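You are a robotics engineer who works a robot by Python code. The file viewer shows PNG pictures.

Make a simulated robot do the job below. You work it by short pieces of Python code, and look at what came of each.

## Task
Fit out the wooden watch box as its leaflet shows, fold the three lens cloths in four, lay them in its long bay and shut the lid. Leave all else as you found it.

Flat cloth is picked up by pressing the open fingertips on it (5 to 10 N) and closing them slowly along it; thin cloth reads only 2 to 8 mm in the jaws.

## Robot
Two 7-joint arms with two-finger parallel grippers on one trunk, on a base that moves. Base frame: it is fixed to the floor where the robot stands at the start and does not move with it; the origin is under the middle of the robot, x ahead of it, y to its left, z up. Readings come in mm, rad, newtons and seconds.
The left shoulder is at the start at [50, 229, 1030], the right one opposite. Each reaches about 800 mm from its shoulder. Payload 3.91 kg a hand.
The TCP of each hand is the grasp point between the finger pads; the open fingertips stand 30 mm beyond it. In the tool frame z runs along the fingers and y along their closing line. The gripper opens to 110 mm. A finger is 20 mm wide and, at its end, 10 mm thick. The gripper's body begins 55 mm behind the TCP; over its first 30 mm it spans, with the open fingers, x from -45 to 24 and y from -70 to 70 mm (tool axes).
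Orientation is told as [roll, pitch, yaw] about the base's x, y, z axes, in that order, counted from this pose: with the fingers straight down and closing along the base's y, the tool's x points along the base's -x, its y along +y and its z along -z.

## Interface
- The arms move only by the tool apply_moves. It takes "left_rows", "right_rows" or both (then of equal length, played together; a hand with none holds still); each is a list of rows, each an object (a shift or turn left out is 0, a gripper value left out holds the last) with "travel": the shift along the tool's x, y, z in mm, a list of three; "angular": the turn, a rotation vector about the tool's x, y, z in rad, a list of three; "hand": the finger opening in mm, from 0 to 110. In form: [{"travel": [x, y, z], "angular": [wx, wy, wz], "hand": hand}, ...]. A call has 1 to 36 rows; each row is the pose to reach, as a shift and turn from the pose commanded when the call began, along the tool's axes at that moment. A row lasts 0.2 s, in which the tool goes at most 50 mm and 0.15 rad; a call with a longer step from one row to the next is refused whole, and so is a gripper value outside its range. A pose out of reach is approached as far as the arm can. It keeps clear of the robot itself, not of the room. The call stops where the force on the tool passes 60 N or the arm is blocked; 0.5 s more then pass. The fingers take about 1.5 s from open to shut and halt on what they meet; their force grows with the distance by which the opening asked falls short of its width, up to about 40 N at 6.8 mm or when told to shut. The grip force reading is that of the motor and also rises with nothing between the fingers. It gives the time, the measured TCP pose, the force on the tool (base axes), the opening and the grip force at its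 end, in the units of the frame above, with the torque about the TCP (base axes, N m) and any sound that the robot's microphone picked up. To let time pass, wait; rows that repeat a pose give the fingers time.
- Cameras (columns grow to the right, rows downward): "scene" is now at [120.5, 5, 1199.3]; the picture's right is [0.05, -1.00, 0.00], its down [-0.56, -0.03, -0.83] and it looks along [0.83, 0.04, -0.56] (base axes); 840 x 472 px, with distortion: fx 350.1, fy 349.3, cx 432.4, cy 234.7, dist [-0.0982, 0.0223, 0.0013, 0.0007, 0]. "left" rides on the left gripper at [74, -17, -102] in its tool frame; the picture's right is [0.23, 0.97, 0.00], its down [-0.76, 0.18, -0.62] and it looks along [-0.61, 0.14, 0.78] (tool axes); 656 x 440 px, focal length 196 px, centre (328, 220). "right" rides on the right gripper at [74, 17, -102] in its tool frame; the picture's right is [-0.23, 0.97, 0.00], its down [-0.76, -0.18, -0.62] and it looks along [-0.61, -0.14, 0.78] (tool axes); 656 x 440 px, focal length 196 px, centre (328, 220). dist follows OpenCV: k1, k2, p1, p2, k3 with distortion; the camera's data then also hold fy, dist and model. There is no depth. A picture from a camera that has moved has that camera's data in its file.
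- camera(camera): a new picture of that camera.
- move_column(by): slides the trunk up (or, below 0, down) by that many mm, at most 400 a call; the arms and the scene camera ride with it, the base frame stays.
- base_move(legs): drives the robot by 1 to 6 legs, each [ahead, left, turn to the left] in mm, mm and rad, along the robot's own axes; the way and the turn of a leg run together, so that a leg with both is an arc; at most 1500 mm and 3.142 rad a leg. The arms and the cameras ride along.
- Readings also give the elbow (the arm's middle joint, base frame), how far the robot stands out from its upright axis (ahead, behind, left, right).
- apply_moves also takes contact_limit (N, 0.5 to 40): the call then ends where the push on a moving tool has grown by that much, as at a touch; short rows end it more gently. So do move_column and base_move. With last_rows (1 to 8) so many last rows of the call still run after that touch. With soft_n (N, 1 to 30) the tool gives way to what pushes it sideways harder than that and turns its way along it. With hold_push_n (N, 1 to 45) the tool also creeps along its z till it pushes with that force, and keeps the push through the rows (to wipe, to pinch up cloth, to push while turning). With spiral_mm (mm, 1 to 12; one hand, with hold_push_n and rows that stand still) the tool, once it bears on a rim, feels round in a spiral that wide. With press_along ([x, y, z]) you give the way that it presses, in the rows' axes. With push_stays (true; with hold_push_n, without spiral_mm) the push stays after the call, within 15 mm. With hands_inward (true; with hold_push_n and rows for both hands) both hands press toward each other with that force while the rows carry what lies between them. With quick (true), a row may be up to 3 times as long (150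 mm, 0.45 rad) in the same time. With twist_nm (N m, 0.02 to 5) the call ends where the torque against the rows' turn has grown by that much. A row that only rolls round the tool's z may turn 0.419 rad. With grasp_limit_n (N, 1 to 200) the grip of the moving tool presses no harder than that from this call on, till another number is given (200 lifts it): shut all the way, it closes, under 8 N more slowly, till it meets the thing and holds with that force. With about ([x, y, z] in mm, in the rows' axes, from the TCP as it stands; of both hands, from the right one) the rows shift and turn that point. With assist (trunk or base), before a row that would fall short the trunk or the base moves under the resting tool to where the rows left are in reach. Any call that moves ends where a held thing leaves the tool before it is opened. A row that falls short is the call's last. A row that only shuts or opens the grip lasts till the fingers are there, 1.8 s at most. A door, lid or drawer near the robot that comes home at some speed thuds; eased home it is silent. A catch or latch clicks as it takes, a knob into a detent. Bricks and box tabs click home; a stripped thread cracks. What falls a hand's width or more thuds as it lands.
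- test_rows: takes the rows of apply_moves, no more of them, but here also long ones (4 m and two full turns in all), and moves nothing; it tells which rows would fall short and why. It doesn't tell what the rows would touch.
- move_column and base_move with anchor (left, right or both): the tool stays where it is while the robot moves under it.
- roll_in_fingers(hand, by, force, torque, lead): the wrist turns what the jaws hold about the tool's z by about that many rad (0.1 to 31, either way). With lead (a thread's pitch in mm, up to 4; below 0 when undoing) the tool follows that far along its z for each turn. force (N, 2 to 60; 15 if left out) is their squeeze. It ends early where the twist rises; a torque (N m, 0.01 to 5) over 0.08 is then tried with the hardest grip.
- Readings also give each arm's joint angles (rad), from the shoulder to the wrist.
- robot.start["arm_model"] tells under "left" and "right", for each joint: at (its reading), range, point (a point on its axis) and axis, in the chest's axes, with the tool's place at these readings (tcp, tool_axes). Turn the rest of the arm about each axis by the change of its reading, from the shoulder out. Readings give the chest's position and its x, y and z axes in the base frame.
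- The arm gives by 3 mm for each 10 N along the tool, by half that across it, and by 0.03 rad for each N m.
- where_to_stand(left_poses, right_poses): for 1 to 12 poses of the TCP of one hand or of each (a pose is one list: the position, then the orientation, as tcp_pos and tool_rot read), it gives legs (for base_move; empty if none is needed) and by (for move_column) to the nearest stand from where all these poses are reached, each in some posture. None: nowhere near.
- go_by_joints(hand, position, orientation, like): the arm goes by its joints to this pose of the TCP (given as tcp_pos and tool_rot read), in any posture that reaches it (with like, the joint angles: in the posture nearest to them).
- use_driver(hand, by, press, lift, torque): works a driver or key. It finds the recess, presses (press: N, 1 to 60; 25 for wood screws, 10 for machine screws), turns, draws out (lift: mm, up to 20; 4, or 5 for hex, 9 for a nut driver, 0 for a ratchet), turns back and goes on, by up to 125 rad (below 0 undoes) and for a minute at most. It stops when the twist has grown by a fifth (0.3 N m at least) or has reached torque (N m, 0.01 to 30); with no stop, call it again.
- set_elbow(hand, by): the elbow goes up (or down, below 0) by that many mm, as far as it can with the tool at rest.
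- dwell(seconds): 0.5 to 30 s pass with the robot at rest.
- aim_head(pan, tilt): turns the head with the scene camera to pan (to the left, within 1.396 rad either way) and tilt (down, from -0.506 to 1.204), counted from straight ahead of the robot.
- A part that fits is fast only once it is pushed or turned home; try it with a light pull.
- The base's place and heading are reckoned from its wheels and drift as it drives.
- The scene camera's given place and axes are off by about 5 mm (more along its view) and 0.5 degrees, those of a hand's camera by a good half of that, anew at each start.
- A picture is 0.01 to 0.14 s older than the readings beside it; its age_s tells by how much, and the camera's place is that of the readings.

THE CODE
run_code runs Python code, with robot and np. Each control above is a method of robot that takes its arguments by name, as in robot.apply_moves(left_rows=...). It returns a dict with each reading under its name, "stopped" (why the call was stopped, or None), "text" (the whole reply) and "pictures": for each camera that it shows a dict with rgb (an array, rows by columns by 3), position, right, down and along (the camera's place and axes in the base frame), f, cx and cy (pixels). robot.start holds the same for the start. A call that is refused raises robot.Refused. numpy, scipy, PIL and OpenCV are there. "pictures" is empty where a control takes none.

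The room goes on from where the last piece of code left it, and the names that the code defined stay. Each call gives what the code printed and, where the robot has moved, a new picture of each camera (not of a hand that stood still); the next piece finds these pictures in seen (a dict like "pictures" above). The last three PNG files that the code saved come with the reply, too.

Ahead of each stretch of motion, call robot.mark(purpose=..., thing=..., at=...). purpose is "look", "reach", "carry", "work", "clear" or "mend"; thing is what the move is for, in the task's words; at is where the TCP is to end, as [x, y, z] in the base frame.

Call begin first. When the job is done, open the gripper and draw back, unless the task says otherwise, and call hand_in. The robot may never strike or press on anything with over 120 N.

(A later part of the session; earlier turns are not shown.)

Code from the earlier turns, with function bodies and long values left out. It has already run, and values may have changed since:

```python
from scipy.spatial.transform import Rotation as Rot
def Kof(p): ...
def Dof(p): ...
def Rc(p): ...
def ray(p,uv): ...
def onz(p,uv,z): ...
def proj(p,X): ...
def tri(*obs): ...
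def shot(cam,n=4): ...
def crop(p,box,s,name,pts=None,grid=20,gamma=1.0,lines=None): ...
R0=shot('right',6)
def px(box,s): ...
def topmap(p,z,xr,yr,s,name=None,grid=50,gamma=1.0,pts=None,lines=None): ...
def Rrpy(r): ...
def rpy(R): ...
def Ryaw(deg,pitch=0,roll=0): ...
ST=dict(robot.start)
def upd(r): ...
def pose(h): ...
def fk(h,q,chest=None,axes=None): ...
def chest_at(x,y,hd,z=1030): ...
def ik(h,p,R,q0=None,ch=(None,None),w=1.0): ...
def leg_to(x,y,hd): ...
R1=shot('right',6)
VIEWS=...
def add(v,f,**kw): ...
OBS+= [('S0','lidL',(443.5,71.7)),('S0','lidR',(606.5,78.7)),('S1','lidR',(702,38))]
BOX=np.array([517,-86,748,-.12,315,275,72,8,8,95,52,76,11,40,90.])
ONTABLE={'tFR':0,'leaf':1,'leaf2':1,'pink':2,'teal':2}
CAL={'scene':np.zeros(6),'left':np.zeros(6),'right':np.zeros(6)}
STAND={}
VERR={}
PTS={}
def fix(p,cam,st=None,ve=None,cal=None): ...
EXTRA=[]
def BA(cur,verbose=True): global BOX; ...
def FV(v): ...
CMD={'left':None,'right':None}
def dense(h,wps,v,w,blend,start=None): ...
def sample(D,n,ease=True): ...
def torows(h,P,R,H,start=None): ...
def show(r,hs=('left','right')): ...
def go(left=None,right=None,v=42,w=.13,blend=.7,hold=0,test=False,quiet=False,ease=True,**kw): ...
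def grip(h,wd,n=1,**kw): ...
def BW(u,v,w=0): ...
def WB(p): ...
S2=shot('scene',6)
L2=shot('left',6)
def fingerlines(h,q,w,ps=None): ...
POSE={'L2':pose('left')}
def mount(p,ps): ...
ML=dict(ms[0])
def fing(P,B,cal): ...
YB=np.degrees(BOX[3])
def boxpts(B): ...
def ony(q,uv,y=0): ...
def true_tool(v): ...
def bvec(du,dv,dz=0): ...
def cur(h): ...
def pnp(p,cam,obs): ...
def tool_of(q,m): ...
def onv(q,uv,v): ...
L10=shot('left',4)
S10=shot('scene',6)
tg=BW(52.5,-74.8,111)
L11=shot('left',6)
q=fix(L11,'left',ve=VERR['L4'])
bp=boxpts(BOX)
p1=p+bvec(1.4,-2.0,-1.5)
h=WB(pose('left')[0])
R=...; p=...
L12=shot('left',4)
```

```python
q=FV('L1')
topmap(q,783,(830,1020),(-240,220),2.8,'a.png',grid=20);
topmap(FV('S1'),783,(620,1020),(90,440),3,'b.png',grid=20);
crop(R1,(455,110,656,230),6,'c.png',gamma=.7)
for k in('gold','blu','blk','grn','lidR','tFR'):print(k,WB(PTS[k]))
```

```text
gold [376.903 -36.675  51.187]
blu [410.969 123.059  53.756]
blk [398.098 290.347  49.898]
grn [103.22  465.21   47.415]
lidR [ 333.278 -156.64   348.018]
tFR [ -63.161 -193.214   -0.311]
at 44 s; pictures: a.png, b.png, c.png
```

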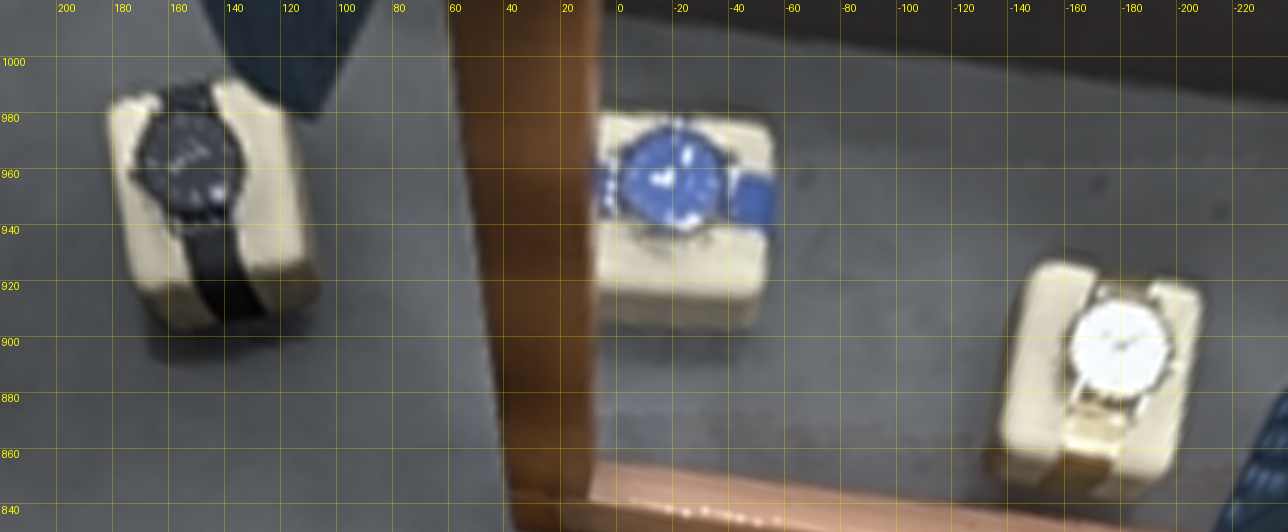

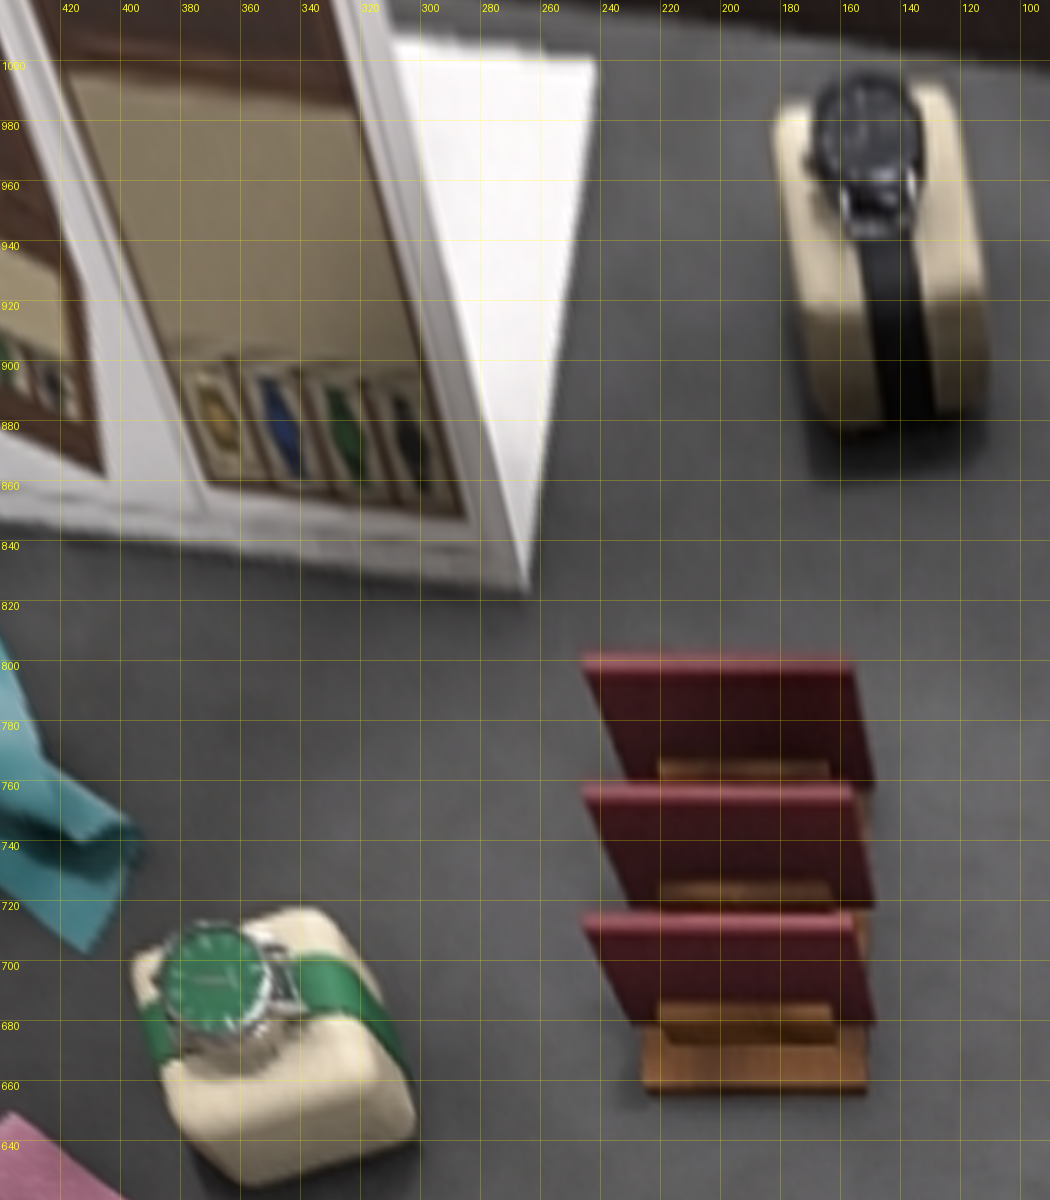

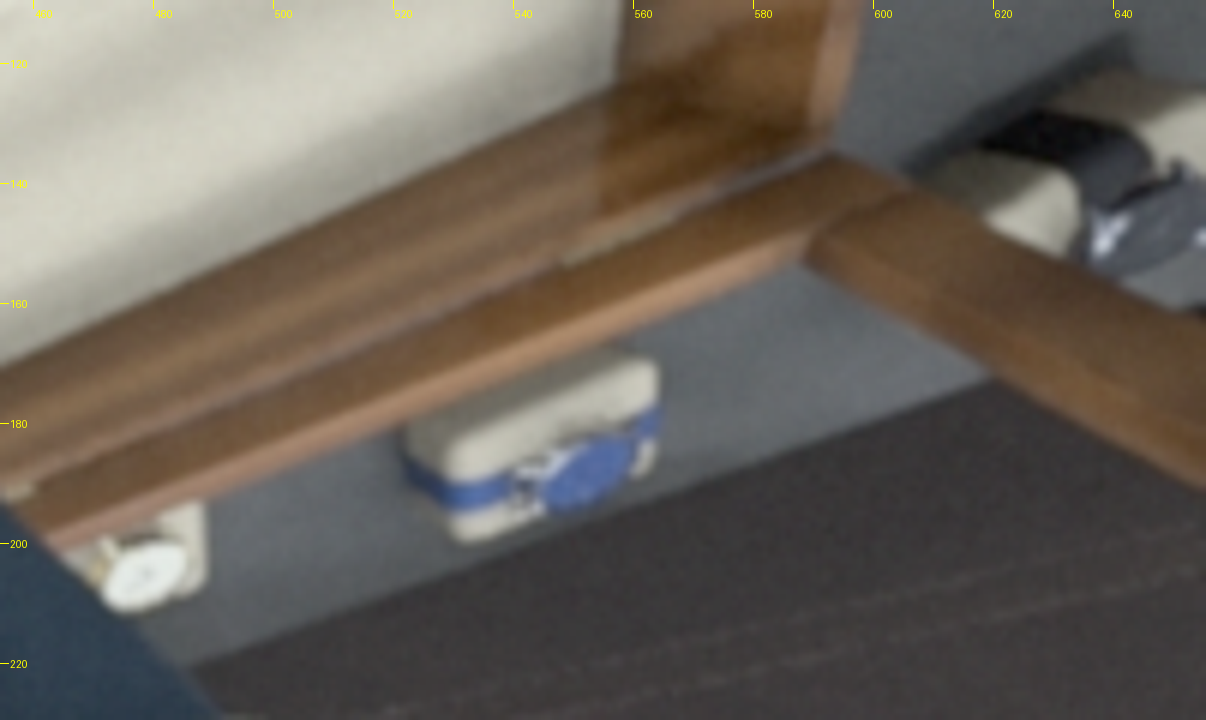

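```python
def inbase(X):
    x,y,h=ST['robot x, y, heading'];c,s=np.cos(h),np.sin(h);d=np.array(X)-[x,y,0];return np.array([c*d[0]+s*d[1],-s*d[0]+c*d[1],d[2]])
for ob in [[(FV('L2'),(544,145)),(FV('L3'),(590,165))],[(FV('L2'),(495,193)),(FV('L3'),(529,214))]]:
    X,e=tri(*ob);print(X,e,inbase(X))
print(ST['stands out'])
crop(L2,(440,110,656,330),4,'a.png',gamma=.7);crop(L11,(60,170,330,330),4,'b.png',gamma=.7)
def Rlean(yaw,lean,toward):
    t=np.radians(toward);ax=np.array([-np.sin(t),np.cos(t),0]);return Rot.from_rotvec(ax*np.radians(lean)).as_matrix()@Ryaw(yaw)
RG=Rlean(180+YB,10,YB);print(RG)
for u0,v0,hd in[(-120,-480,90),(-80,-480,90),(-60,-480,85)]:
    b0=BW(u0,v0);ch=chest_at(b0[0],b0[1],hd+YB);print(b0)
    for q0 in ([1.6,.6,-1.6,1.5,-1.5,1.5,1.5],[1.6,.6,-1.6,1.5,-1.5,-1.5,1.5],ST['right_joint angles'][:6]+[1.5]):
      for tg in [BW(385,-37,71),BW(400,-270,130)]:
        q,e=ik('right',tg,RG,q0,ch);F=fk('right',q,*ch)[0];print('  ',q,round(e,1),WB(F[1]).round(),WB(F[3]).round(),WB(F[5]).round())
```

```text
[471.553 136.158 734.534] [2.175 2.175] [184.668 156.132 734.534]
[476.413 197.896 733.253] [0.506 0.506] [161.845 213.702 733.253]
[490.0, 300.0, 300.0, 500.0]
[[ 0.976 -0.134 -0.172]
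 [-0.131 -0.991  0.023]
 [-0.174  0.    -0.985]]
[ 337.25  -546.821  746.91 ]
   [ 1.548  1.329 -1.622  1.354 -1.385  1.494  1.582] 0.0 [ 109. -430.  283.] [ 405. -337.  280.] [418. -37. 258.]
   [ 1.64   2.082 -1.495  2.001 -1.369  1.721  1.516] 0.0 [ 109. -430.  283.] [ 389. -564.  275.] [ 433. -270.  317.]
   [ 1.868  1.307 -2.038  1.354 -1.28   1.411  1.562] 0.0 [ 109. -430.  283.] [ 404. -334.  303.] [418. -37. 258.]
   [ 0.835  2.209 -1.114  2.002 -1.073  1.289  1.359] 0.0 [ 109. -430.  283.] [ 369. -551.  404.] [ 433. -270.  317.]
   [-0.821  2.006  0.384  1.353 -0.965  1.2    1.457] 0.0 [ 109. -430.  283.] [ 387. -317.  363.] [418. -37. 258.]
   [-0.974  1.041  1.363  2.001 -1.524  1.987  1.55 ] 0.0 [ 109. -430.  283.] [ 386. -543.  201.] [ 433. -270.  317.]
[ 376.895 -552.139  746.91 ]
   [ 1.552  1.325 -1.626  1.483 -1.396  1.471  1.713] 0.0 [ 149. -430.  283.] [ 445. -336.  280.] [418. -37. 258.]
   [ 1.643  2.094 -1.492  2.141 -1.349  1.699  1.643] 0.0 [ 149. -430.  283.] [ 428. -568.  275.] [ 433. -270.  317.]
   [-0.699  2.277  0.011  1.483 -0.606  0.962  1.373] 0.0 [ 149. -430.  283.] [ 385. -285.  424.] [418. -37. 258.]
   [ 0.816  2.239 -1.076  2.141 -1.075  1.24   1.472] 0.0 [ 149. -430.  283.] [ 403. -554.  412.] [ 433. -270.  317.]
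   [-0.787  2.028  0.372  1.482 -0.99   1.15   1.582] 0.0 [ 149. -430.  283.] [ 424. -315.  371.] [418. -37. 258.]
   [-0.939  1.024  1.331  2.141 -1.487  1.987  1.689] 0.0 [ 149. -430.  283.] [ 424. -544.  194.] [ 433. -270.  317.]
[ 396.717 -554.798  746.91 ]
   [ 1.547  1.163 -1.617  1.46  -1.401  1.467  1.765] 0.0 [ 173. -450.  283.] [ 461. -334.  279.] [418. -37. 258.]
   [ 1.647  1.932 -1.505  2.176 -1.341  1.67   1.75 ] 0.0 [ 173. -450.  283.] [ 460. -567.  277.] [ 433. -270.  317.]
   [ 2.04   1.069 -2.334  1.46  -1.12   1.237  1.69 ] 0.0 [ 173. -450.  283.] [ 449. -323.  344.] [418. -37. 258.]
   [ 0.97   2.019 -1.033  2.176 -1.199  1.399  1.667] 0.0 [ 173. -450.  283.] [ 450. -567.  359.] [ 433. -270.  317.]
   [-0.921  2.204  0.468  1.46  -0.899  1.095  1.593] 0.0 [ 173. -450.  283.] [ 430. -310.  384.] [418. -37. 258.]
   [-0.691  1.136  1.066  2.176 -1.486  1.987  1.802] 0.0 [ 173. -450.  283.] [ 454. -541.  189.] [ 433. -270.  317.]
at 44 s; pictures: a.png, b.png
```

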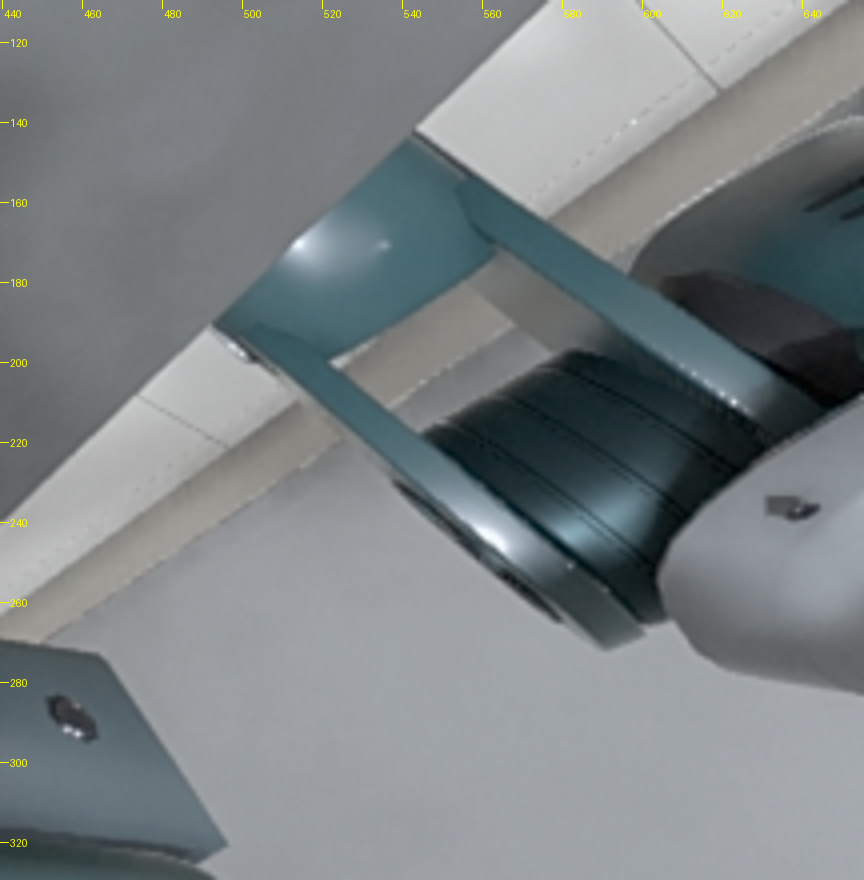

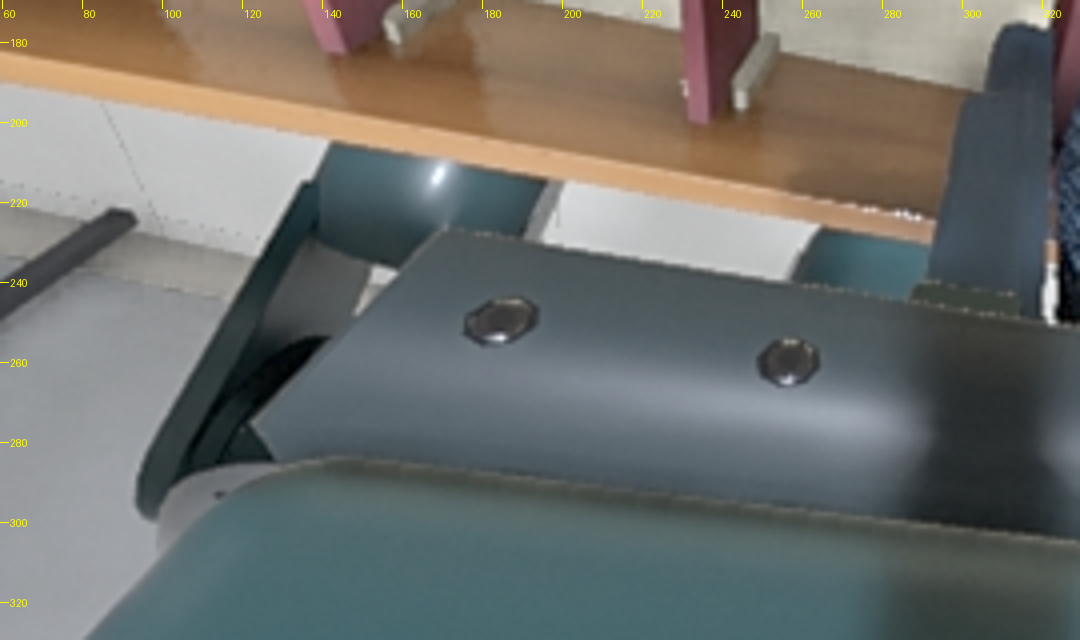

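```python
robot.mark(purpose='clear',thing='third divider',at=[640,150,1000])
p,R=cur('left');p[2]=818.7
r=go(left=[(p,R,20)],quiet=True,blend=0,hold=1)
r=go(left=[(p+[0,0,62],R,25),([640,150,1000],Ryaw(104),56)],blend=.6)
S13=shot('scene',6);q=fix(S13,'scene')
crop(S13,(470,285,700,400),5,'b.png',gamma=.8,lines=[proj(q,[BW(97.3,v,59.5),BW(8.7,v,59.5)]) for v in(76.4,0,-76.4)])
STAND2=(BW(-90,-480),90+YB)
def from_stand(p,R,st):
    b,hd=st;x,y,h=ST['robot x, y, heading'];Z=Rot.from_rotvec([0,0,h-np.radians(hd)]).as_matrix()
    return Z@(np.array(p)-[b[0],b[1],0])+[x,y,0],Z@R
pr,Rr=from_stand(BW(410,-285,150),RG,STAND2);print(pr,np.degrees(rpy(Rr)))
qq,e=ik('right',pr,Rr,[1.64,2.08,-1.5,2.0,-1.37,1.72,1.52]);print(qq,e)
q0=np.array(ST['right_joint angles'])
for s in np.linspace(0,1,7): F=fk('right',q0+(qq-q0)*s)[0];print(F[3].round(),F[5].round(),F[7].round())
```

```text
t 48.5 stopped: None
  left [639.5, 150.4, 1000.7] [ -0.1   0.2 104.1] F [0.2, 0.6, -0.1] T [-0.09, 0.02, -0.01] w 56.5 g 0.0 q [ 2.23  1.09 -1.73  2.17 -1.08  1.75  0.23] el [617.0, 444.0, 1127.2]
   ["left joints allow a turn about the tool's z of: [3.316, -2.967]"]
[ 192.204 -457.507  896.91 ] [  0.    -10.     63.873]
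[ 1.654  2.14  -1.426  2.088 -1.324  1.784  1.563] 0.0008253790943608562
[ 169. -363. 1255.] [ 461. -346. 1324.] [ 462. -346. 1134.]
[  98. -345. 1256.] [ 387. -387. 1329.] [ 387. -411. 1141.]
[  33. -330. 1234.] [ 306. -427. 1314.] [ 303. -458. 1126.]
[ -20. -319. 1192.] [ 233. -460. 1275.] [ 230. -482. 1086.]
[ -56. -315. 1138.] [ 182. -481. 1215.] [ 185. -488. 1025.]
[ -73. -318. 1078.] [ 164. -491. 1147.] [ 173. -478.  957.]
[ -70. -329. 1020.] [ 178. -487. 1084.] [ 192. -458.  897.]
at 48 s; pictures: scene, left, b.png
```

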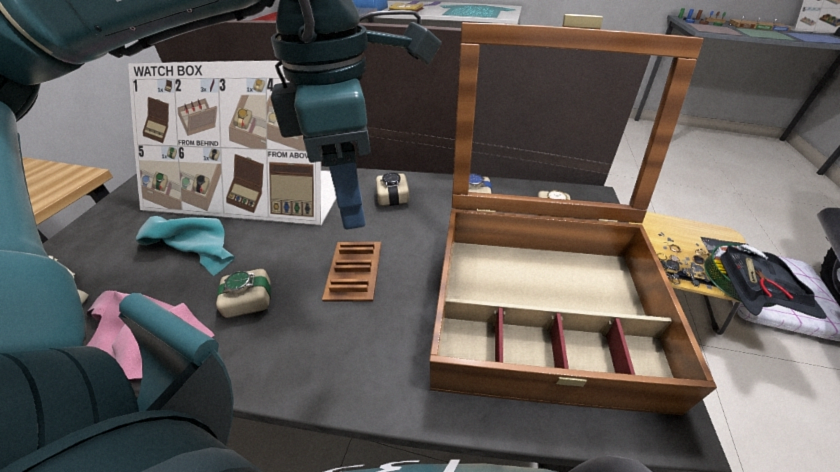

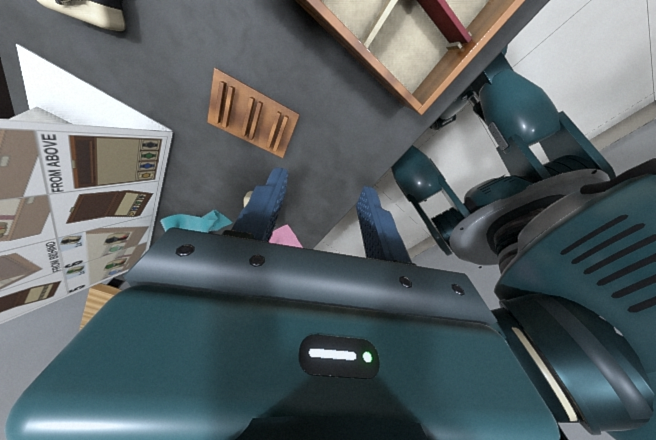

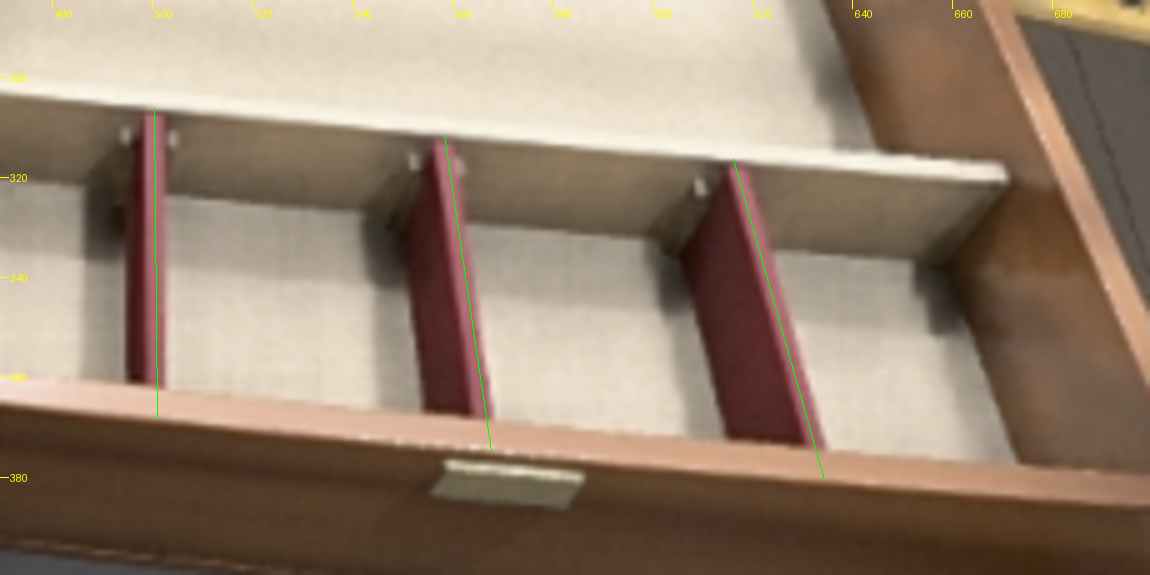

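```python
robot.mark(purpose='reach',thing='gold watch',at=[float(x) for x in BW(382,-37,72)])
r=upd(robot.go_by_joints(hand='right',position=[float(x) for x in pr],orientation=[float(x) for x in rpy(Rr)],like=[float(x) for x in qq]));CMD['right']=None;show(r,['right'])
if not r['stopped']:
    b0,hd=STAND2;lg=leg_to(b0[0],b0[1],hd);print(lg)
    r=upd(robot.base_move(legs=[lg]));CMD.update(left=None,right=None);show(r);print(r['robot x, y, heading'],r['stands out'])
    r=upd(robot.aim_head(pan=-0.6,tilt=0.7))
```

```text
t 53.5 stopped: None
  right [192.4, -456.6, 896.4] [-0.2 -9.9 63.8] F [0.3, -0.2, 0.2] T [-0.01, 0.09, 0.01] w 110.0 g 0.0 q [ 1.56  2.15 -1.38  2.09 -1.3   1.73  1.55] el [-72.0, -325.0, 1034.9]
[-211.35210535307138, -717.7513942738672, 1.8928685736890771]
t 61.2 stopped: stopped in leg 1: the robot was blocked (the scanner: something stands in the base's way); the commanded pose is now the measured one
  left [333.6, 99.3, 1000.7] [ -0.1   0.  155.8] F [-0.6, 0.1, -0.2] T [-0.01, -0.08, 0.0] w 56.5 g 0.0 q [ 2.24  1.09 -1.73  2.17 -1.07  1.75  0.23] el [90.0, 264.0, 1126.9]
  right [530.5, -629.5, 896.7] [ -0.3  -9.9 115.4] F [0.6, -0.2, 0.2] T [-0.03, 0.08, 0.01] w 110.0 g 0.1 q [ 1.56  2.15 -1.38  2.09 -1.3   1.73  1.55] el [262.9, -754.0, 1035.1]
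   ['stops so far: 1', "stopped in leg 1: the robot was blocked (the scanner: something stands in the base's way); the commanded pose is now the measured one"]
[142.3, -259.5, 0.443] [410.0, 300.0, 560.0, 620.0]
at 63 s; pictures: scene, right, left
```

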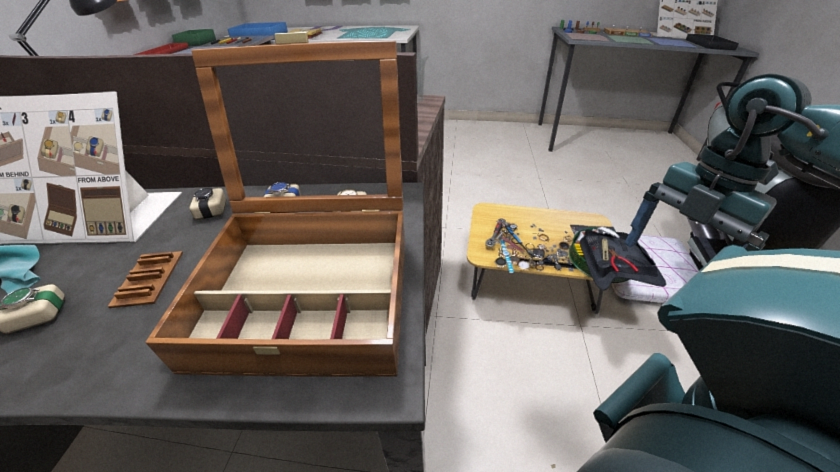

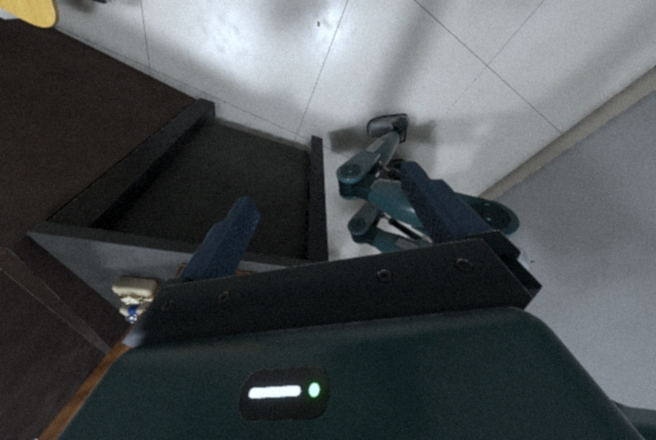

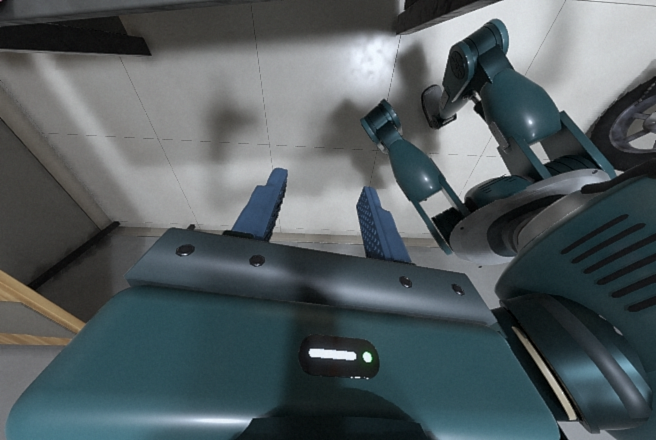

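```python
def legs_to(*stands):
    sv=ST['robot x, y, heading'];L=[]
    for x,y,hd in stands:
        L.append(leg_to(x,y,hd));ST['robot x, y, heading']=[x,y,np.radians(hd)]
    ST['robot x, y, heading']=sv;return L
robot.mark(purpose='reach',thing='gold watch',at=[float(x) for x in BW(382,-37,72)])
b0=BW(-80,-512);print(b0)
L=legs_to((150,-490,55),(b0[0],b0[1],90+YB));print(L)
r=upd(robot.base_move(legs=L));CMD.update(left=None,right=None);show(r);print(r['robot x, y, heading'],r['stands out'])
```

```text
[ 372.64  -583.855  746.91 ]
[[-144.47157101474593, -183.0790322851354, 0.5169310885968812], [-6.475492367592191, -243.83357535872054, 0.4769374850921959]]
t 67.5 stopped: None
  left [167.6, -226.6, 1000.7] [  -0.1    0.  -145.5] F [-0.5, -0.4, 0.3] T [0.05, -0.07, 0.0] w 56.5 g 0.1 q [ 2.24  1.09 -1.73  2.17 -1.07  1.75  0.23] el [-99.1, -349.1, 1127.0]
  right [892.7, -436.3, 897.1] [ -0.2  -9.9 174.1] F [0.3, 0.0, 0.4] T [-0.03, -0.01, 0.0] w 110.0 g 0.1 q [ 1.56  2.15 -1.38  2.09 -1.3   1.73  1.55] el [860.1, -730.0, 1035.0]
   ['stops so far: 1']
[375.8, -575.5, 1.469] [410.0, 300.0, 560.0, 620.0]
at 67 s; pictures: scene, right, left
```

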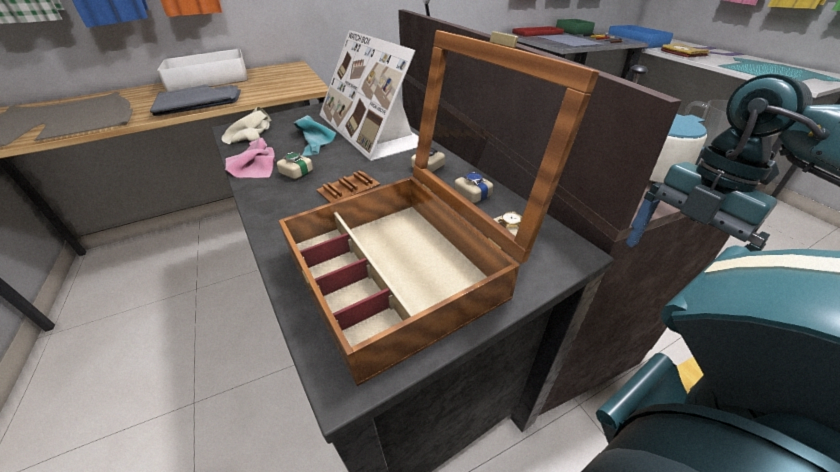

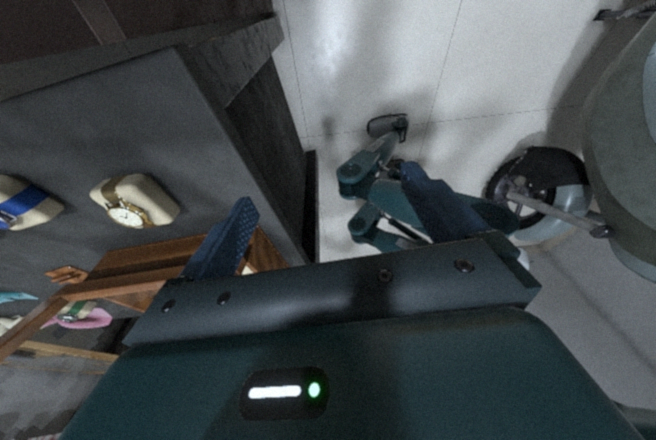

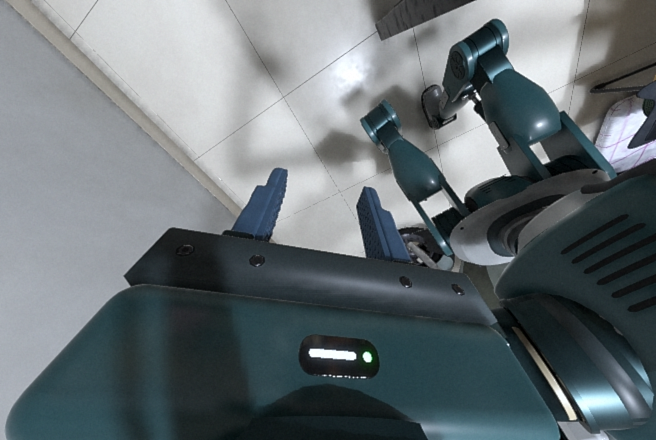

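```python
S14=shot('scene',8);R14=shot('right',8);POSE['R14']=pose('right')
q=fix(S14,'scene');bp=boxpts(BOX)
crop(S14,(260,150,640,450),3.5,'a.png',gamma=.7,pts=proj(q,list(bp.values())+[PTS[k] for k in('gold','blu','blk','tFR')]))
crop(S14,(390,0,700,280),4,'b.png',gamma=.6)
crop(R14,(0,0,330,370),3.4,'c.png',gamma=.55)
```

```text
at 67 s; pictures: a.png, b.png, c.png
```

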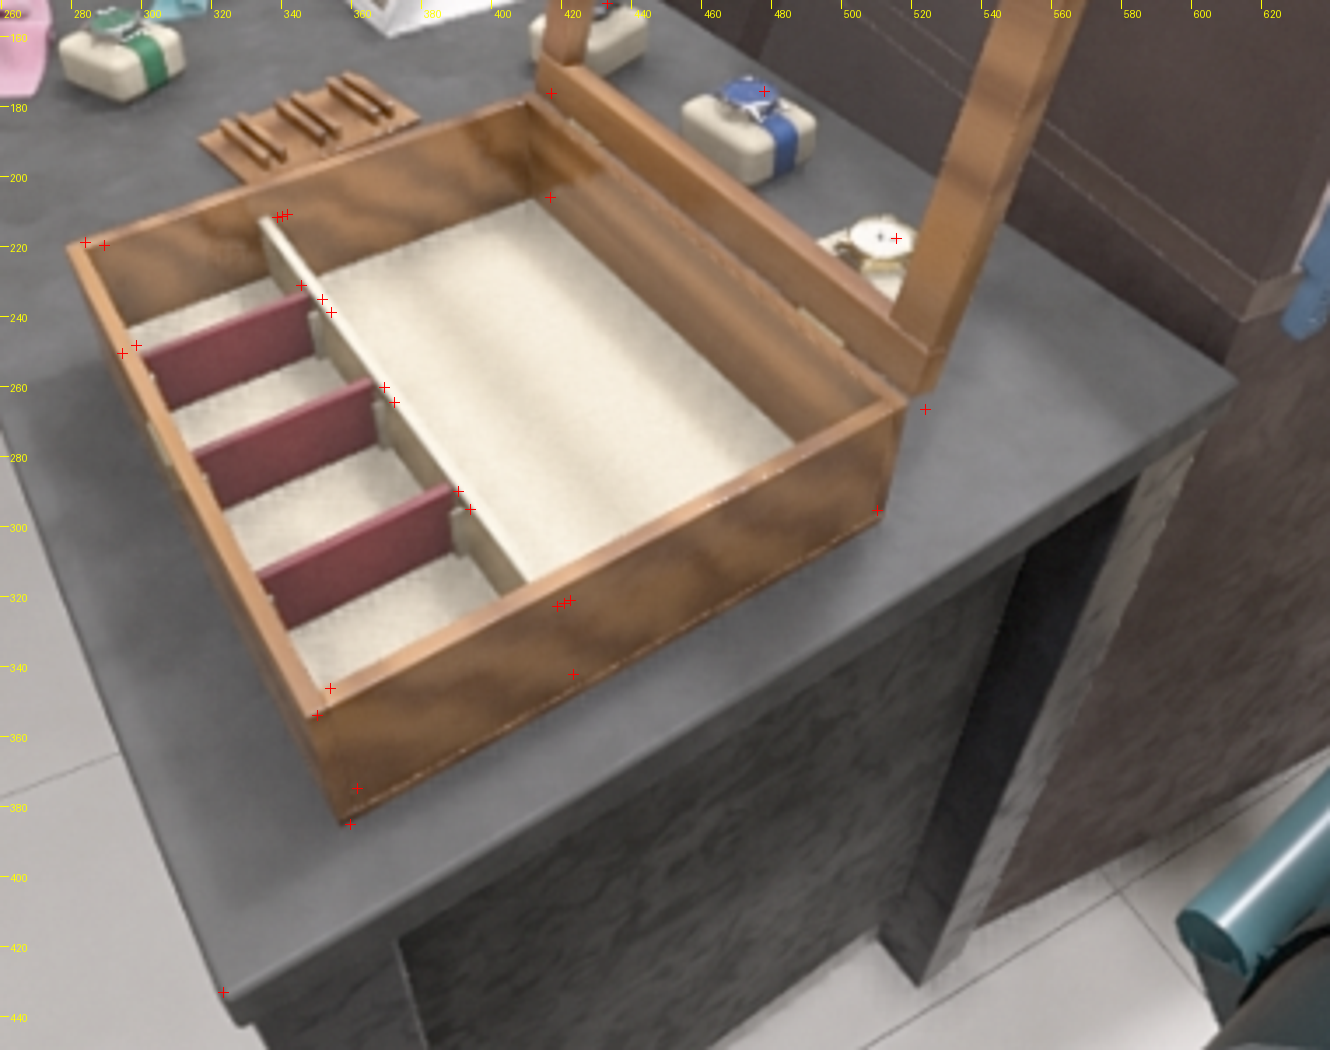

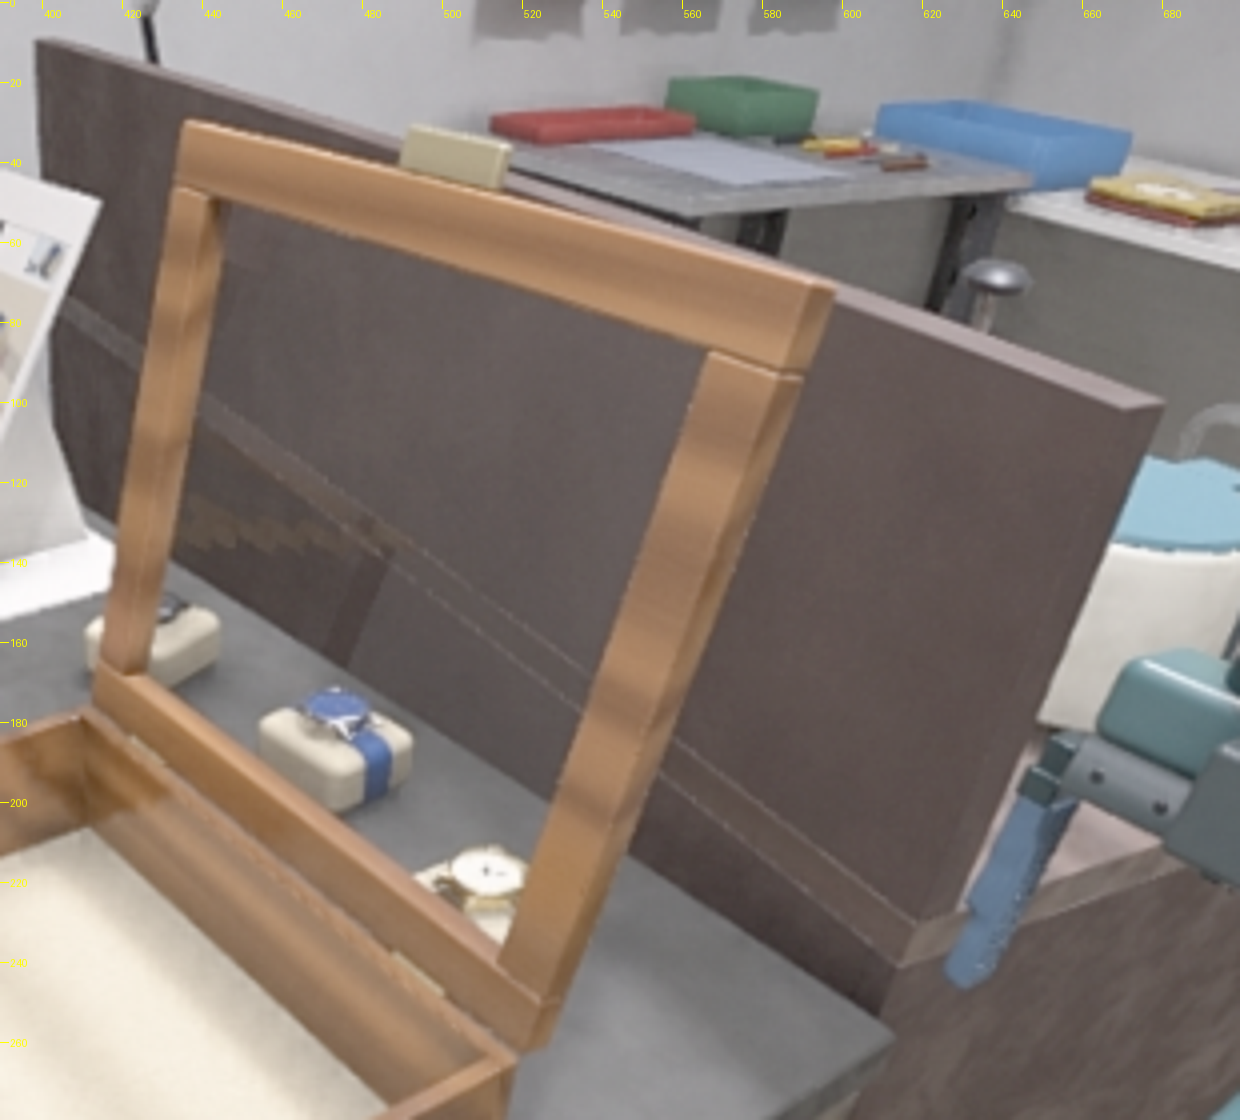

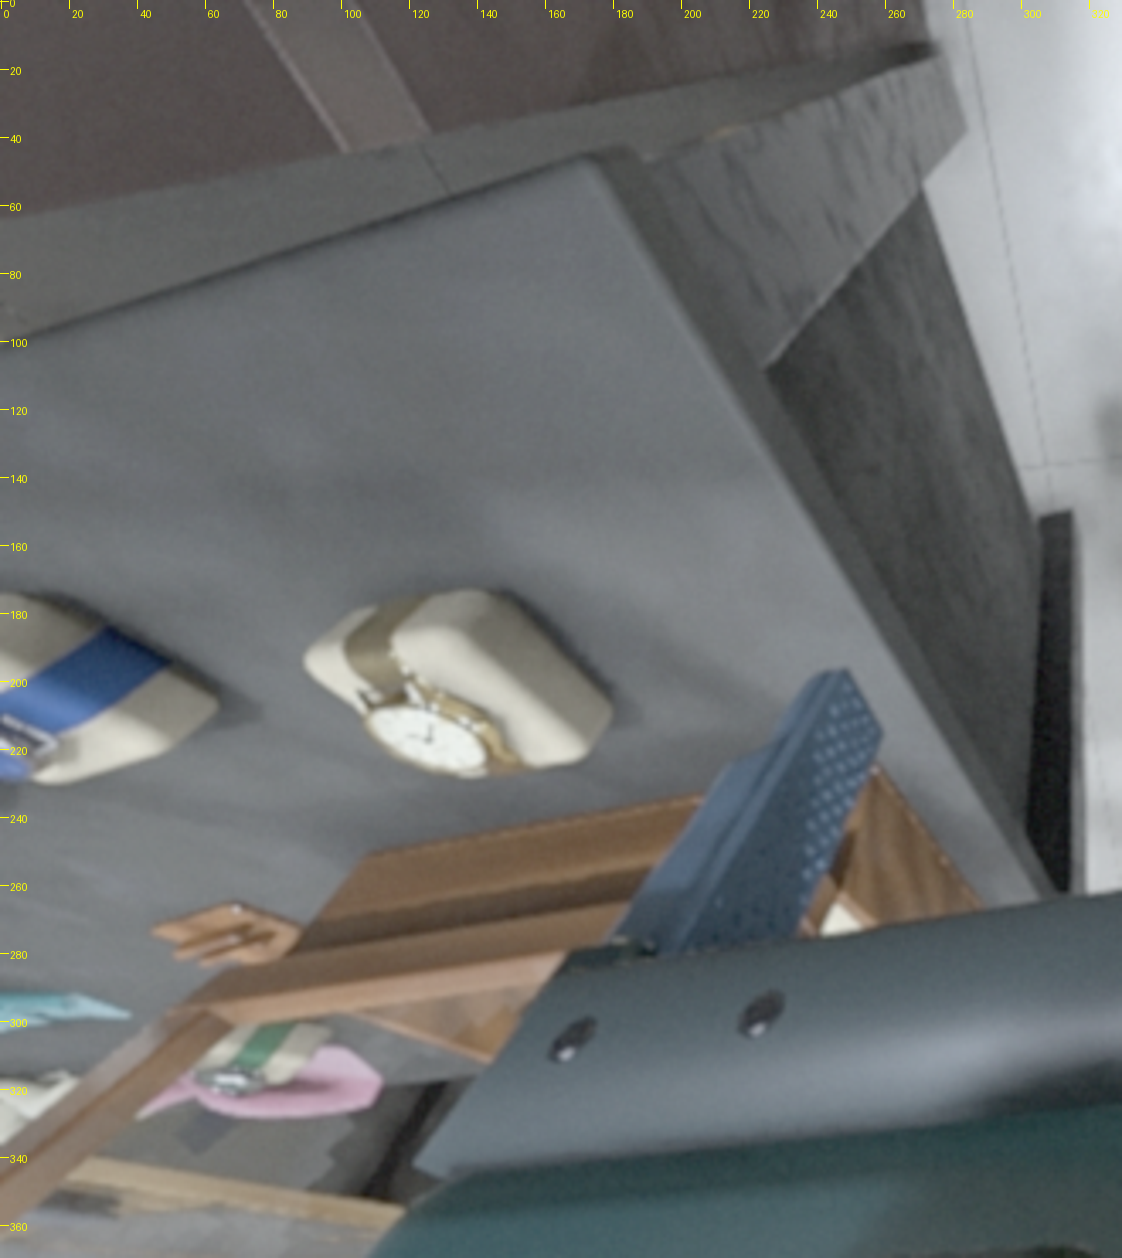

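```python
_bp2=boxpts
def boxpts(B):
    d=_bp2(B);x,y,z,th,W,D,H,t,fl,wu,wz,rp,rg,rz,ru=B
    c,s=np.cos(th),np.sin(th);f=lambda u,v,w:np.array([x+c*u-s*v,y+s*u+c*v,z+w])
    d.update(BLb=f(D,W/2,0),BRb=f(D,-W/2,0));return d
VIEWS['S14']=(S14,'scene',2);VIEWS['R14']=(R14,'right',2)
a=px((260,150),3.5);b=px((390,0),4);c=px((0,0),3.4)
add('S14',a,FLt=(66,246),FRt=(306,716),FRb=(342,825),iFRt=(320,690),iFLt=(87,249),BRb=(882,517),BRt=(907,401),fBL=(531,198),wL=(263,218),tFR=(218,995),tBR=(1238,380),gold=(881,237),blu=(748,92),rkFR=(250,182),rkFL=(199,141),rkBR=(420,117),leaf=(388,38),grn=(116,20))
add('S14',b,lidR=(815,281),lidL=(185,120),lidRo=(836,288),pTR=(1125,409),pTL=(36,41),cTR=(920,921),tabL=(410,124),tabR=(498,146))
add('R14',c,tBR=(590,161),gold=(428,738),BLb=(361,855),BRb=(878,767),teal=(132,1015))
add('S1',px((420,160),4),tBR=(768,108))
OBS+=[('S1','pTL',(145,21)),('S0','pTL',(218,71.5))]
ONTABLE['tBR']=0
mr=[mount(R14,POSE['R14']),mount(R1,(np.array([462.0,-345.7,1133.4]),Rrpy([0,-0.003,-0.448]))),mount(R0,(np.array(robot.start['right_tcp_pos']),Rrpy(robot.start['right_tool_rot'])))]
MR=dict(mr[0]);MR.update({k:np.mean([m[k] for m in mr],0) for k in('position','right','down','along')});print(MR)
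crop(R14,(180,140,480,290),4.5,'a.png',gamma=.55,lines=fingerlines('right',fix(R14,'right'),111.2))
BA(2,False);print(CAL,STAND,BOX,np.degrees(BOX[3]),VERR['R14'])
for k in('gold','blu','blk','grn','lidR','lidL','lidRo','pTL','tBR','tFR'):print(k,WB(PTS[k]) if k in PTS else None)
q=FV('R14');print('counter floor',WB(onz(q,c(930,43),0)),WB(onz(q,c(0,215),0)),WB(onz(q,c(430,133),0)))
q=FV('S14');print(WB(onz(q,a(1330,745),0)),WB(onz(q,a(978,925),0)))
```

```text
{'position': array([  73.943,   17.118, -103.019]), 'right': array([-0.225,  0.974,  0.   ]), 'down': array([-0.762, -0.176, -0.623]), 'along': array([-0.607, -0.141,  0.782]), 'f': 196.0, 'cx': 328.0, 'cy': 220.0, 'age_s': 0.125}
rms 0.36673264740879347 [('L0', 'BLt', array([-0.3,  1.7])), ('L1', 'BRt', array([-0.2,  1.4])), ('S14', 'rkFR', array([1.4, 1. ]))]
{'scene': array([-5.049, -0.603, -0.546,  0.012, -0.003, -0.001]), 'left': array([ 3.788,  1.079, -0.269,  0.   , -0.   ,  0.001]), 'right': array([ 1.335, -3.211,  6.682,  0.002, -0.002,  0.001])} {0: array([-6.582, -8.058,  0.01 ]), 1: array([-6.82 , -8.519,  0.019])} [514.773 -84.54  749.255  -0.117 315.639 274.984  75.63    7.726   7.679 100.52   57.825  76.073  11.638  48.556  95.234] -6.727881679185115 [ 0.913 -0.248 -2.637 -0.002 -0.006  0.005]
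gold [377.123 -38.043  47.702]
blu [411.841 122.165  50.469]
blk [395.918 288.6    49.461]
grn [102.823 462.579  46.938]
lidR [ 335.977 -157.674  345.795]
lidL [333.606 156.886 346.039]
lidRo None
pTL [ 742.205 1039.801  287.373]
tBR [ 504.941 -193.689   -1.992]
tFR [ -62.581 -192.327   -0.801]
counter floor [ 516.927 -168.625 -749.255] [ 605.398  886.503 -749.255] [ 563.812  369.862 -749.255]
[ 994.3   -265.445 -749.255] [ 533.006 -179.031 -749.255]
at 67 s; pictures: a.png
```

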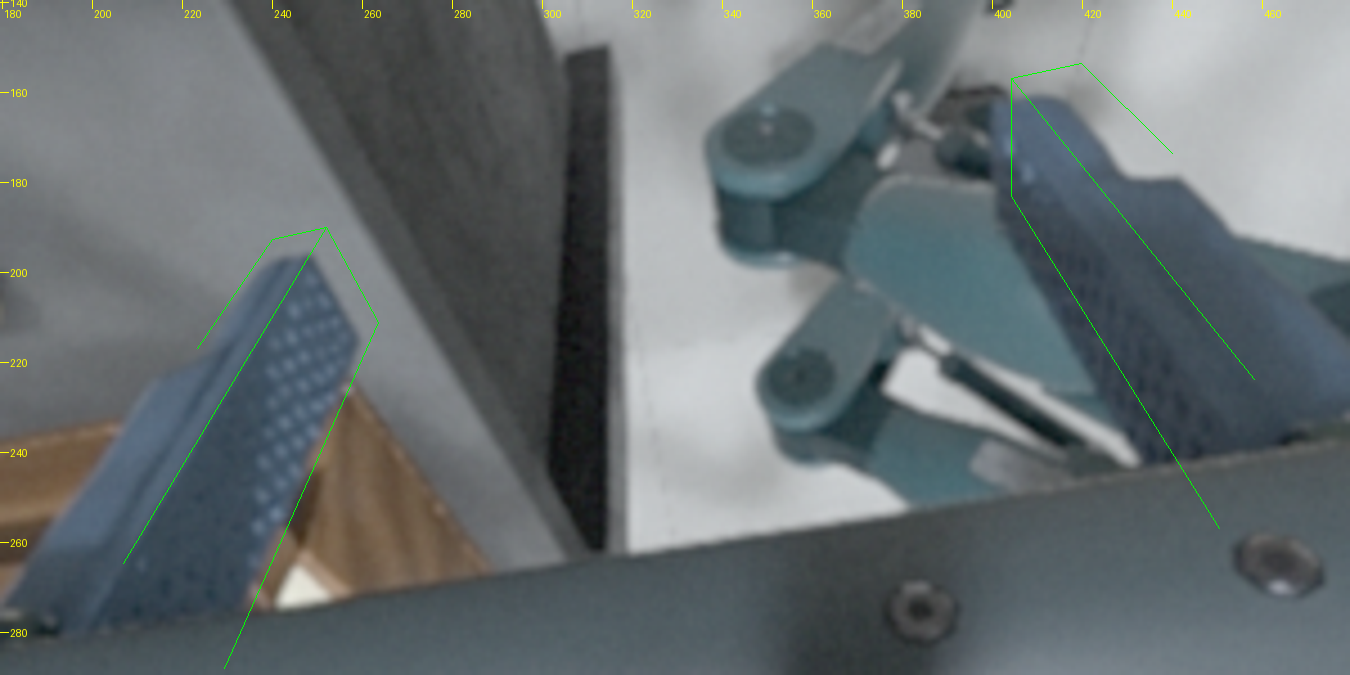

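```python
a=px((180,140),4.5)
FINGR=[((10,-1,30),110,a(307,257)),((-10,-1,30),110,a(361,342)),((10,1,30),110,a(993,101)),((-10,1,30),110,a(997,215))]
def fingr(P,B,cal):
    q=fix(MR,'right',cal=cal['right'])
    X=[(x,s*(w/2+.6),z) for (x,s,z),w,uv in FINGR]
    return (proj(q,X)-np.array([f[2] for f in FINGR])).ravel()/.7
EXTRA[:]=[fing,fingr]
BA(2,False);print(CAL,STAND,BOX,np.degrees(BOX[3]),VERR['R14'],fingr(None,None,CAL)*.7)
YB=np.degrees(BOX[3]);qm=fix(ML,'left');qmr=fix(MR,'right')
for k in('gold','blu','blk','grn','lidR','lidL','pTL','tBR','tFR'):print(k,WB(PTS[k]))
def onu(q,uv,u):
    o,d=ray(q,uv);o2=WB(o);d2=WB(o+d)-o2;return o2+d2*(u-o2[0])/d2[0]
q=FV('S14');b=px((390,0),4)
for v in(-165,-178,-190):print('partition',onv(q,b(1125,409),v),onv(q,b(920,921),v))
print('lid outer',onv(q,b(836,288),-157.8),onv(q,b(545,1045),-157.8),'inner',onv(q,b(815,281),-157.8))
print('mid pic');print(onu(FV('S1'),(604,186),525),onu(FV('S1'),(648,45),525))
q=fix(S2,'scene');t,R=POSE['L2']
for uv in[(406,168),(388,153),(396,180)]:
    o,d=ray(q,uv);X=o+d*(t[0]+17-o[0])/d[0];print('cam body',R.T@(X-t))
for uv in[(310,81),(339,108),(280,108)]:
    o,d=ray(q,uv);X=o+d*(t[0]-o[0])/d[0];print('wrist',R.T@(X-t))
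print(WB(pose('right')[0]),WB(ST['right_elbow']))
```

```text
rms 0.36732518857312974 [('L0', 'BLt', array([-0.3,  1.7])), ('L1', 'BRt', array([-0.2,  1.4])), ('S14', 'rkFR', array([1.4, 1. ]))]
{'scene': array([-5.696, -0.722, -0.196,  0.012, -0.002,  0.   ]), 'left': array([ 3.881,  1.092, -0.281,  0.   , -0.001,  0.002]), 'right': array([ 3.649, -2.233,  6.809,  0.003, -0.002,  0.004])} {0: array([-5.929, -8.465,  0.01 ]), 1: array([-6.38 , -9.052,  0.018])} [515.061 -84.781 749.771  -0.119 315.191 274.559  75.523   7.714   7.65  100.378  57.725  75.964  11.62   48.474  95.085] -6.839931162368429 [ 1.136  0.703 -2.539 -0.    -0.007  0.005] [ 0.204 -1.43  -0.01   0.431  0.463  0.161 -0.276  0.679]
gold [376.519 -37.947  47.715]
blu [411.191 121.988  50.398]
blk [395.328 288.18   49.354]
grn [102.658 461.908  46.826]
lidR [ 335.418 -157.4    345.294]
lidL [333.015 156.62  345.506]
pTL [ 740.878 1038.101  286.887]
tBR [ 504.36  -193.464   -2.118]
tFR [ -62.459 -192.031   -0.8  ]
partition [ 550.34  -165.     277.752] [ 550.727 -165.      26.511]
partition [ 517.702 -178.     286.774] [ 518.068 -178.      49.457]
partition [ 487.576 -190.     295.103] [ 487.921 -190.      70.637]
lid outer [ 346.046 -157.8    342.412] [ 288.469 -157.8     76.119] inner [ 334.868 -157.8    345.541]
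mid pic
[ 525.    -184.73   -16.154] [ 525.    -172.392  292.472]
cam body [  98.061  -16.557 -112.845]
cam body [  77.724  -16.56  -133.668]
cam body [ 84.761 -16.621 -95.54 ]
wrist [   8.453    0.471 -225.196]
wrist [  32.989    0.468 -196.563]
wrist [ -29.157    0.334 -198.364]
[ 416.816 -304.042  147.329] [ 419.426 -599.534  285.229]
at 67 s; pictures: none, as the robot has not moved
```

```python
RG=Rlean(180+YB,7,YB)
robot.mark(purpose='reach',thing='gold watch',at=[float(x) for x in BW(380,-38,70)])
r=go(right=[(BW(388,-255,115),RG,70),(BW(385,-135,98),RG,54)],v=30)
print(WB(pose('right')[0]),WB(r['right_elbow']))
R15=shot('right',8);POSE['R15']=pose('right');S15=shot('scene',4)
q=fix(R15,'right');crop(R15,(90,60,390,290),4,'a.png',gamma=.7,pts=proj(q,[PTS['gold'],PTS['blu'],BW(274.5,-157.6,0)]))
crop(S15,(470,30,760,290),4,'b.png',gamma=.7)
```

```text
t 69.7 stopped: None
  right [881.6, -264.5, 848.1] [ -0.1  -7.  173.4] F [0.1, 0.5, 0.6] T [-0.1, -0.04, 0.01] w 53.7 g 0.0 q [ 1.42  1.59 -1.4   1.8  -1.44  1.56  1.8 ] el [917.0, -568.0, 1030.8]
   ["right joints allow a turn about the tool's z of: [1.047, -4.712]", 'stops so far: 1']
[ 385.334 -134.787   98.329] [ 456.628 -431.911  281.029]
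at 70 s; pictures: scene, right, a.png, b.png
```

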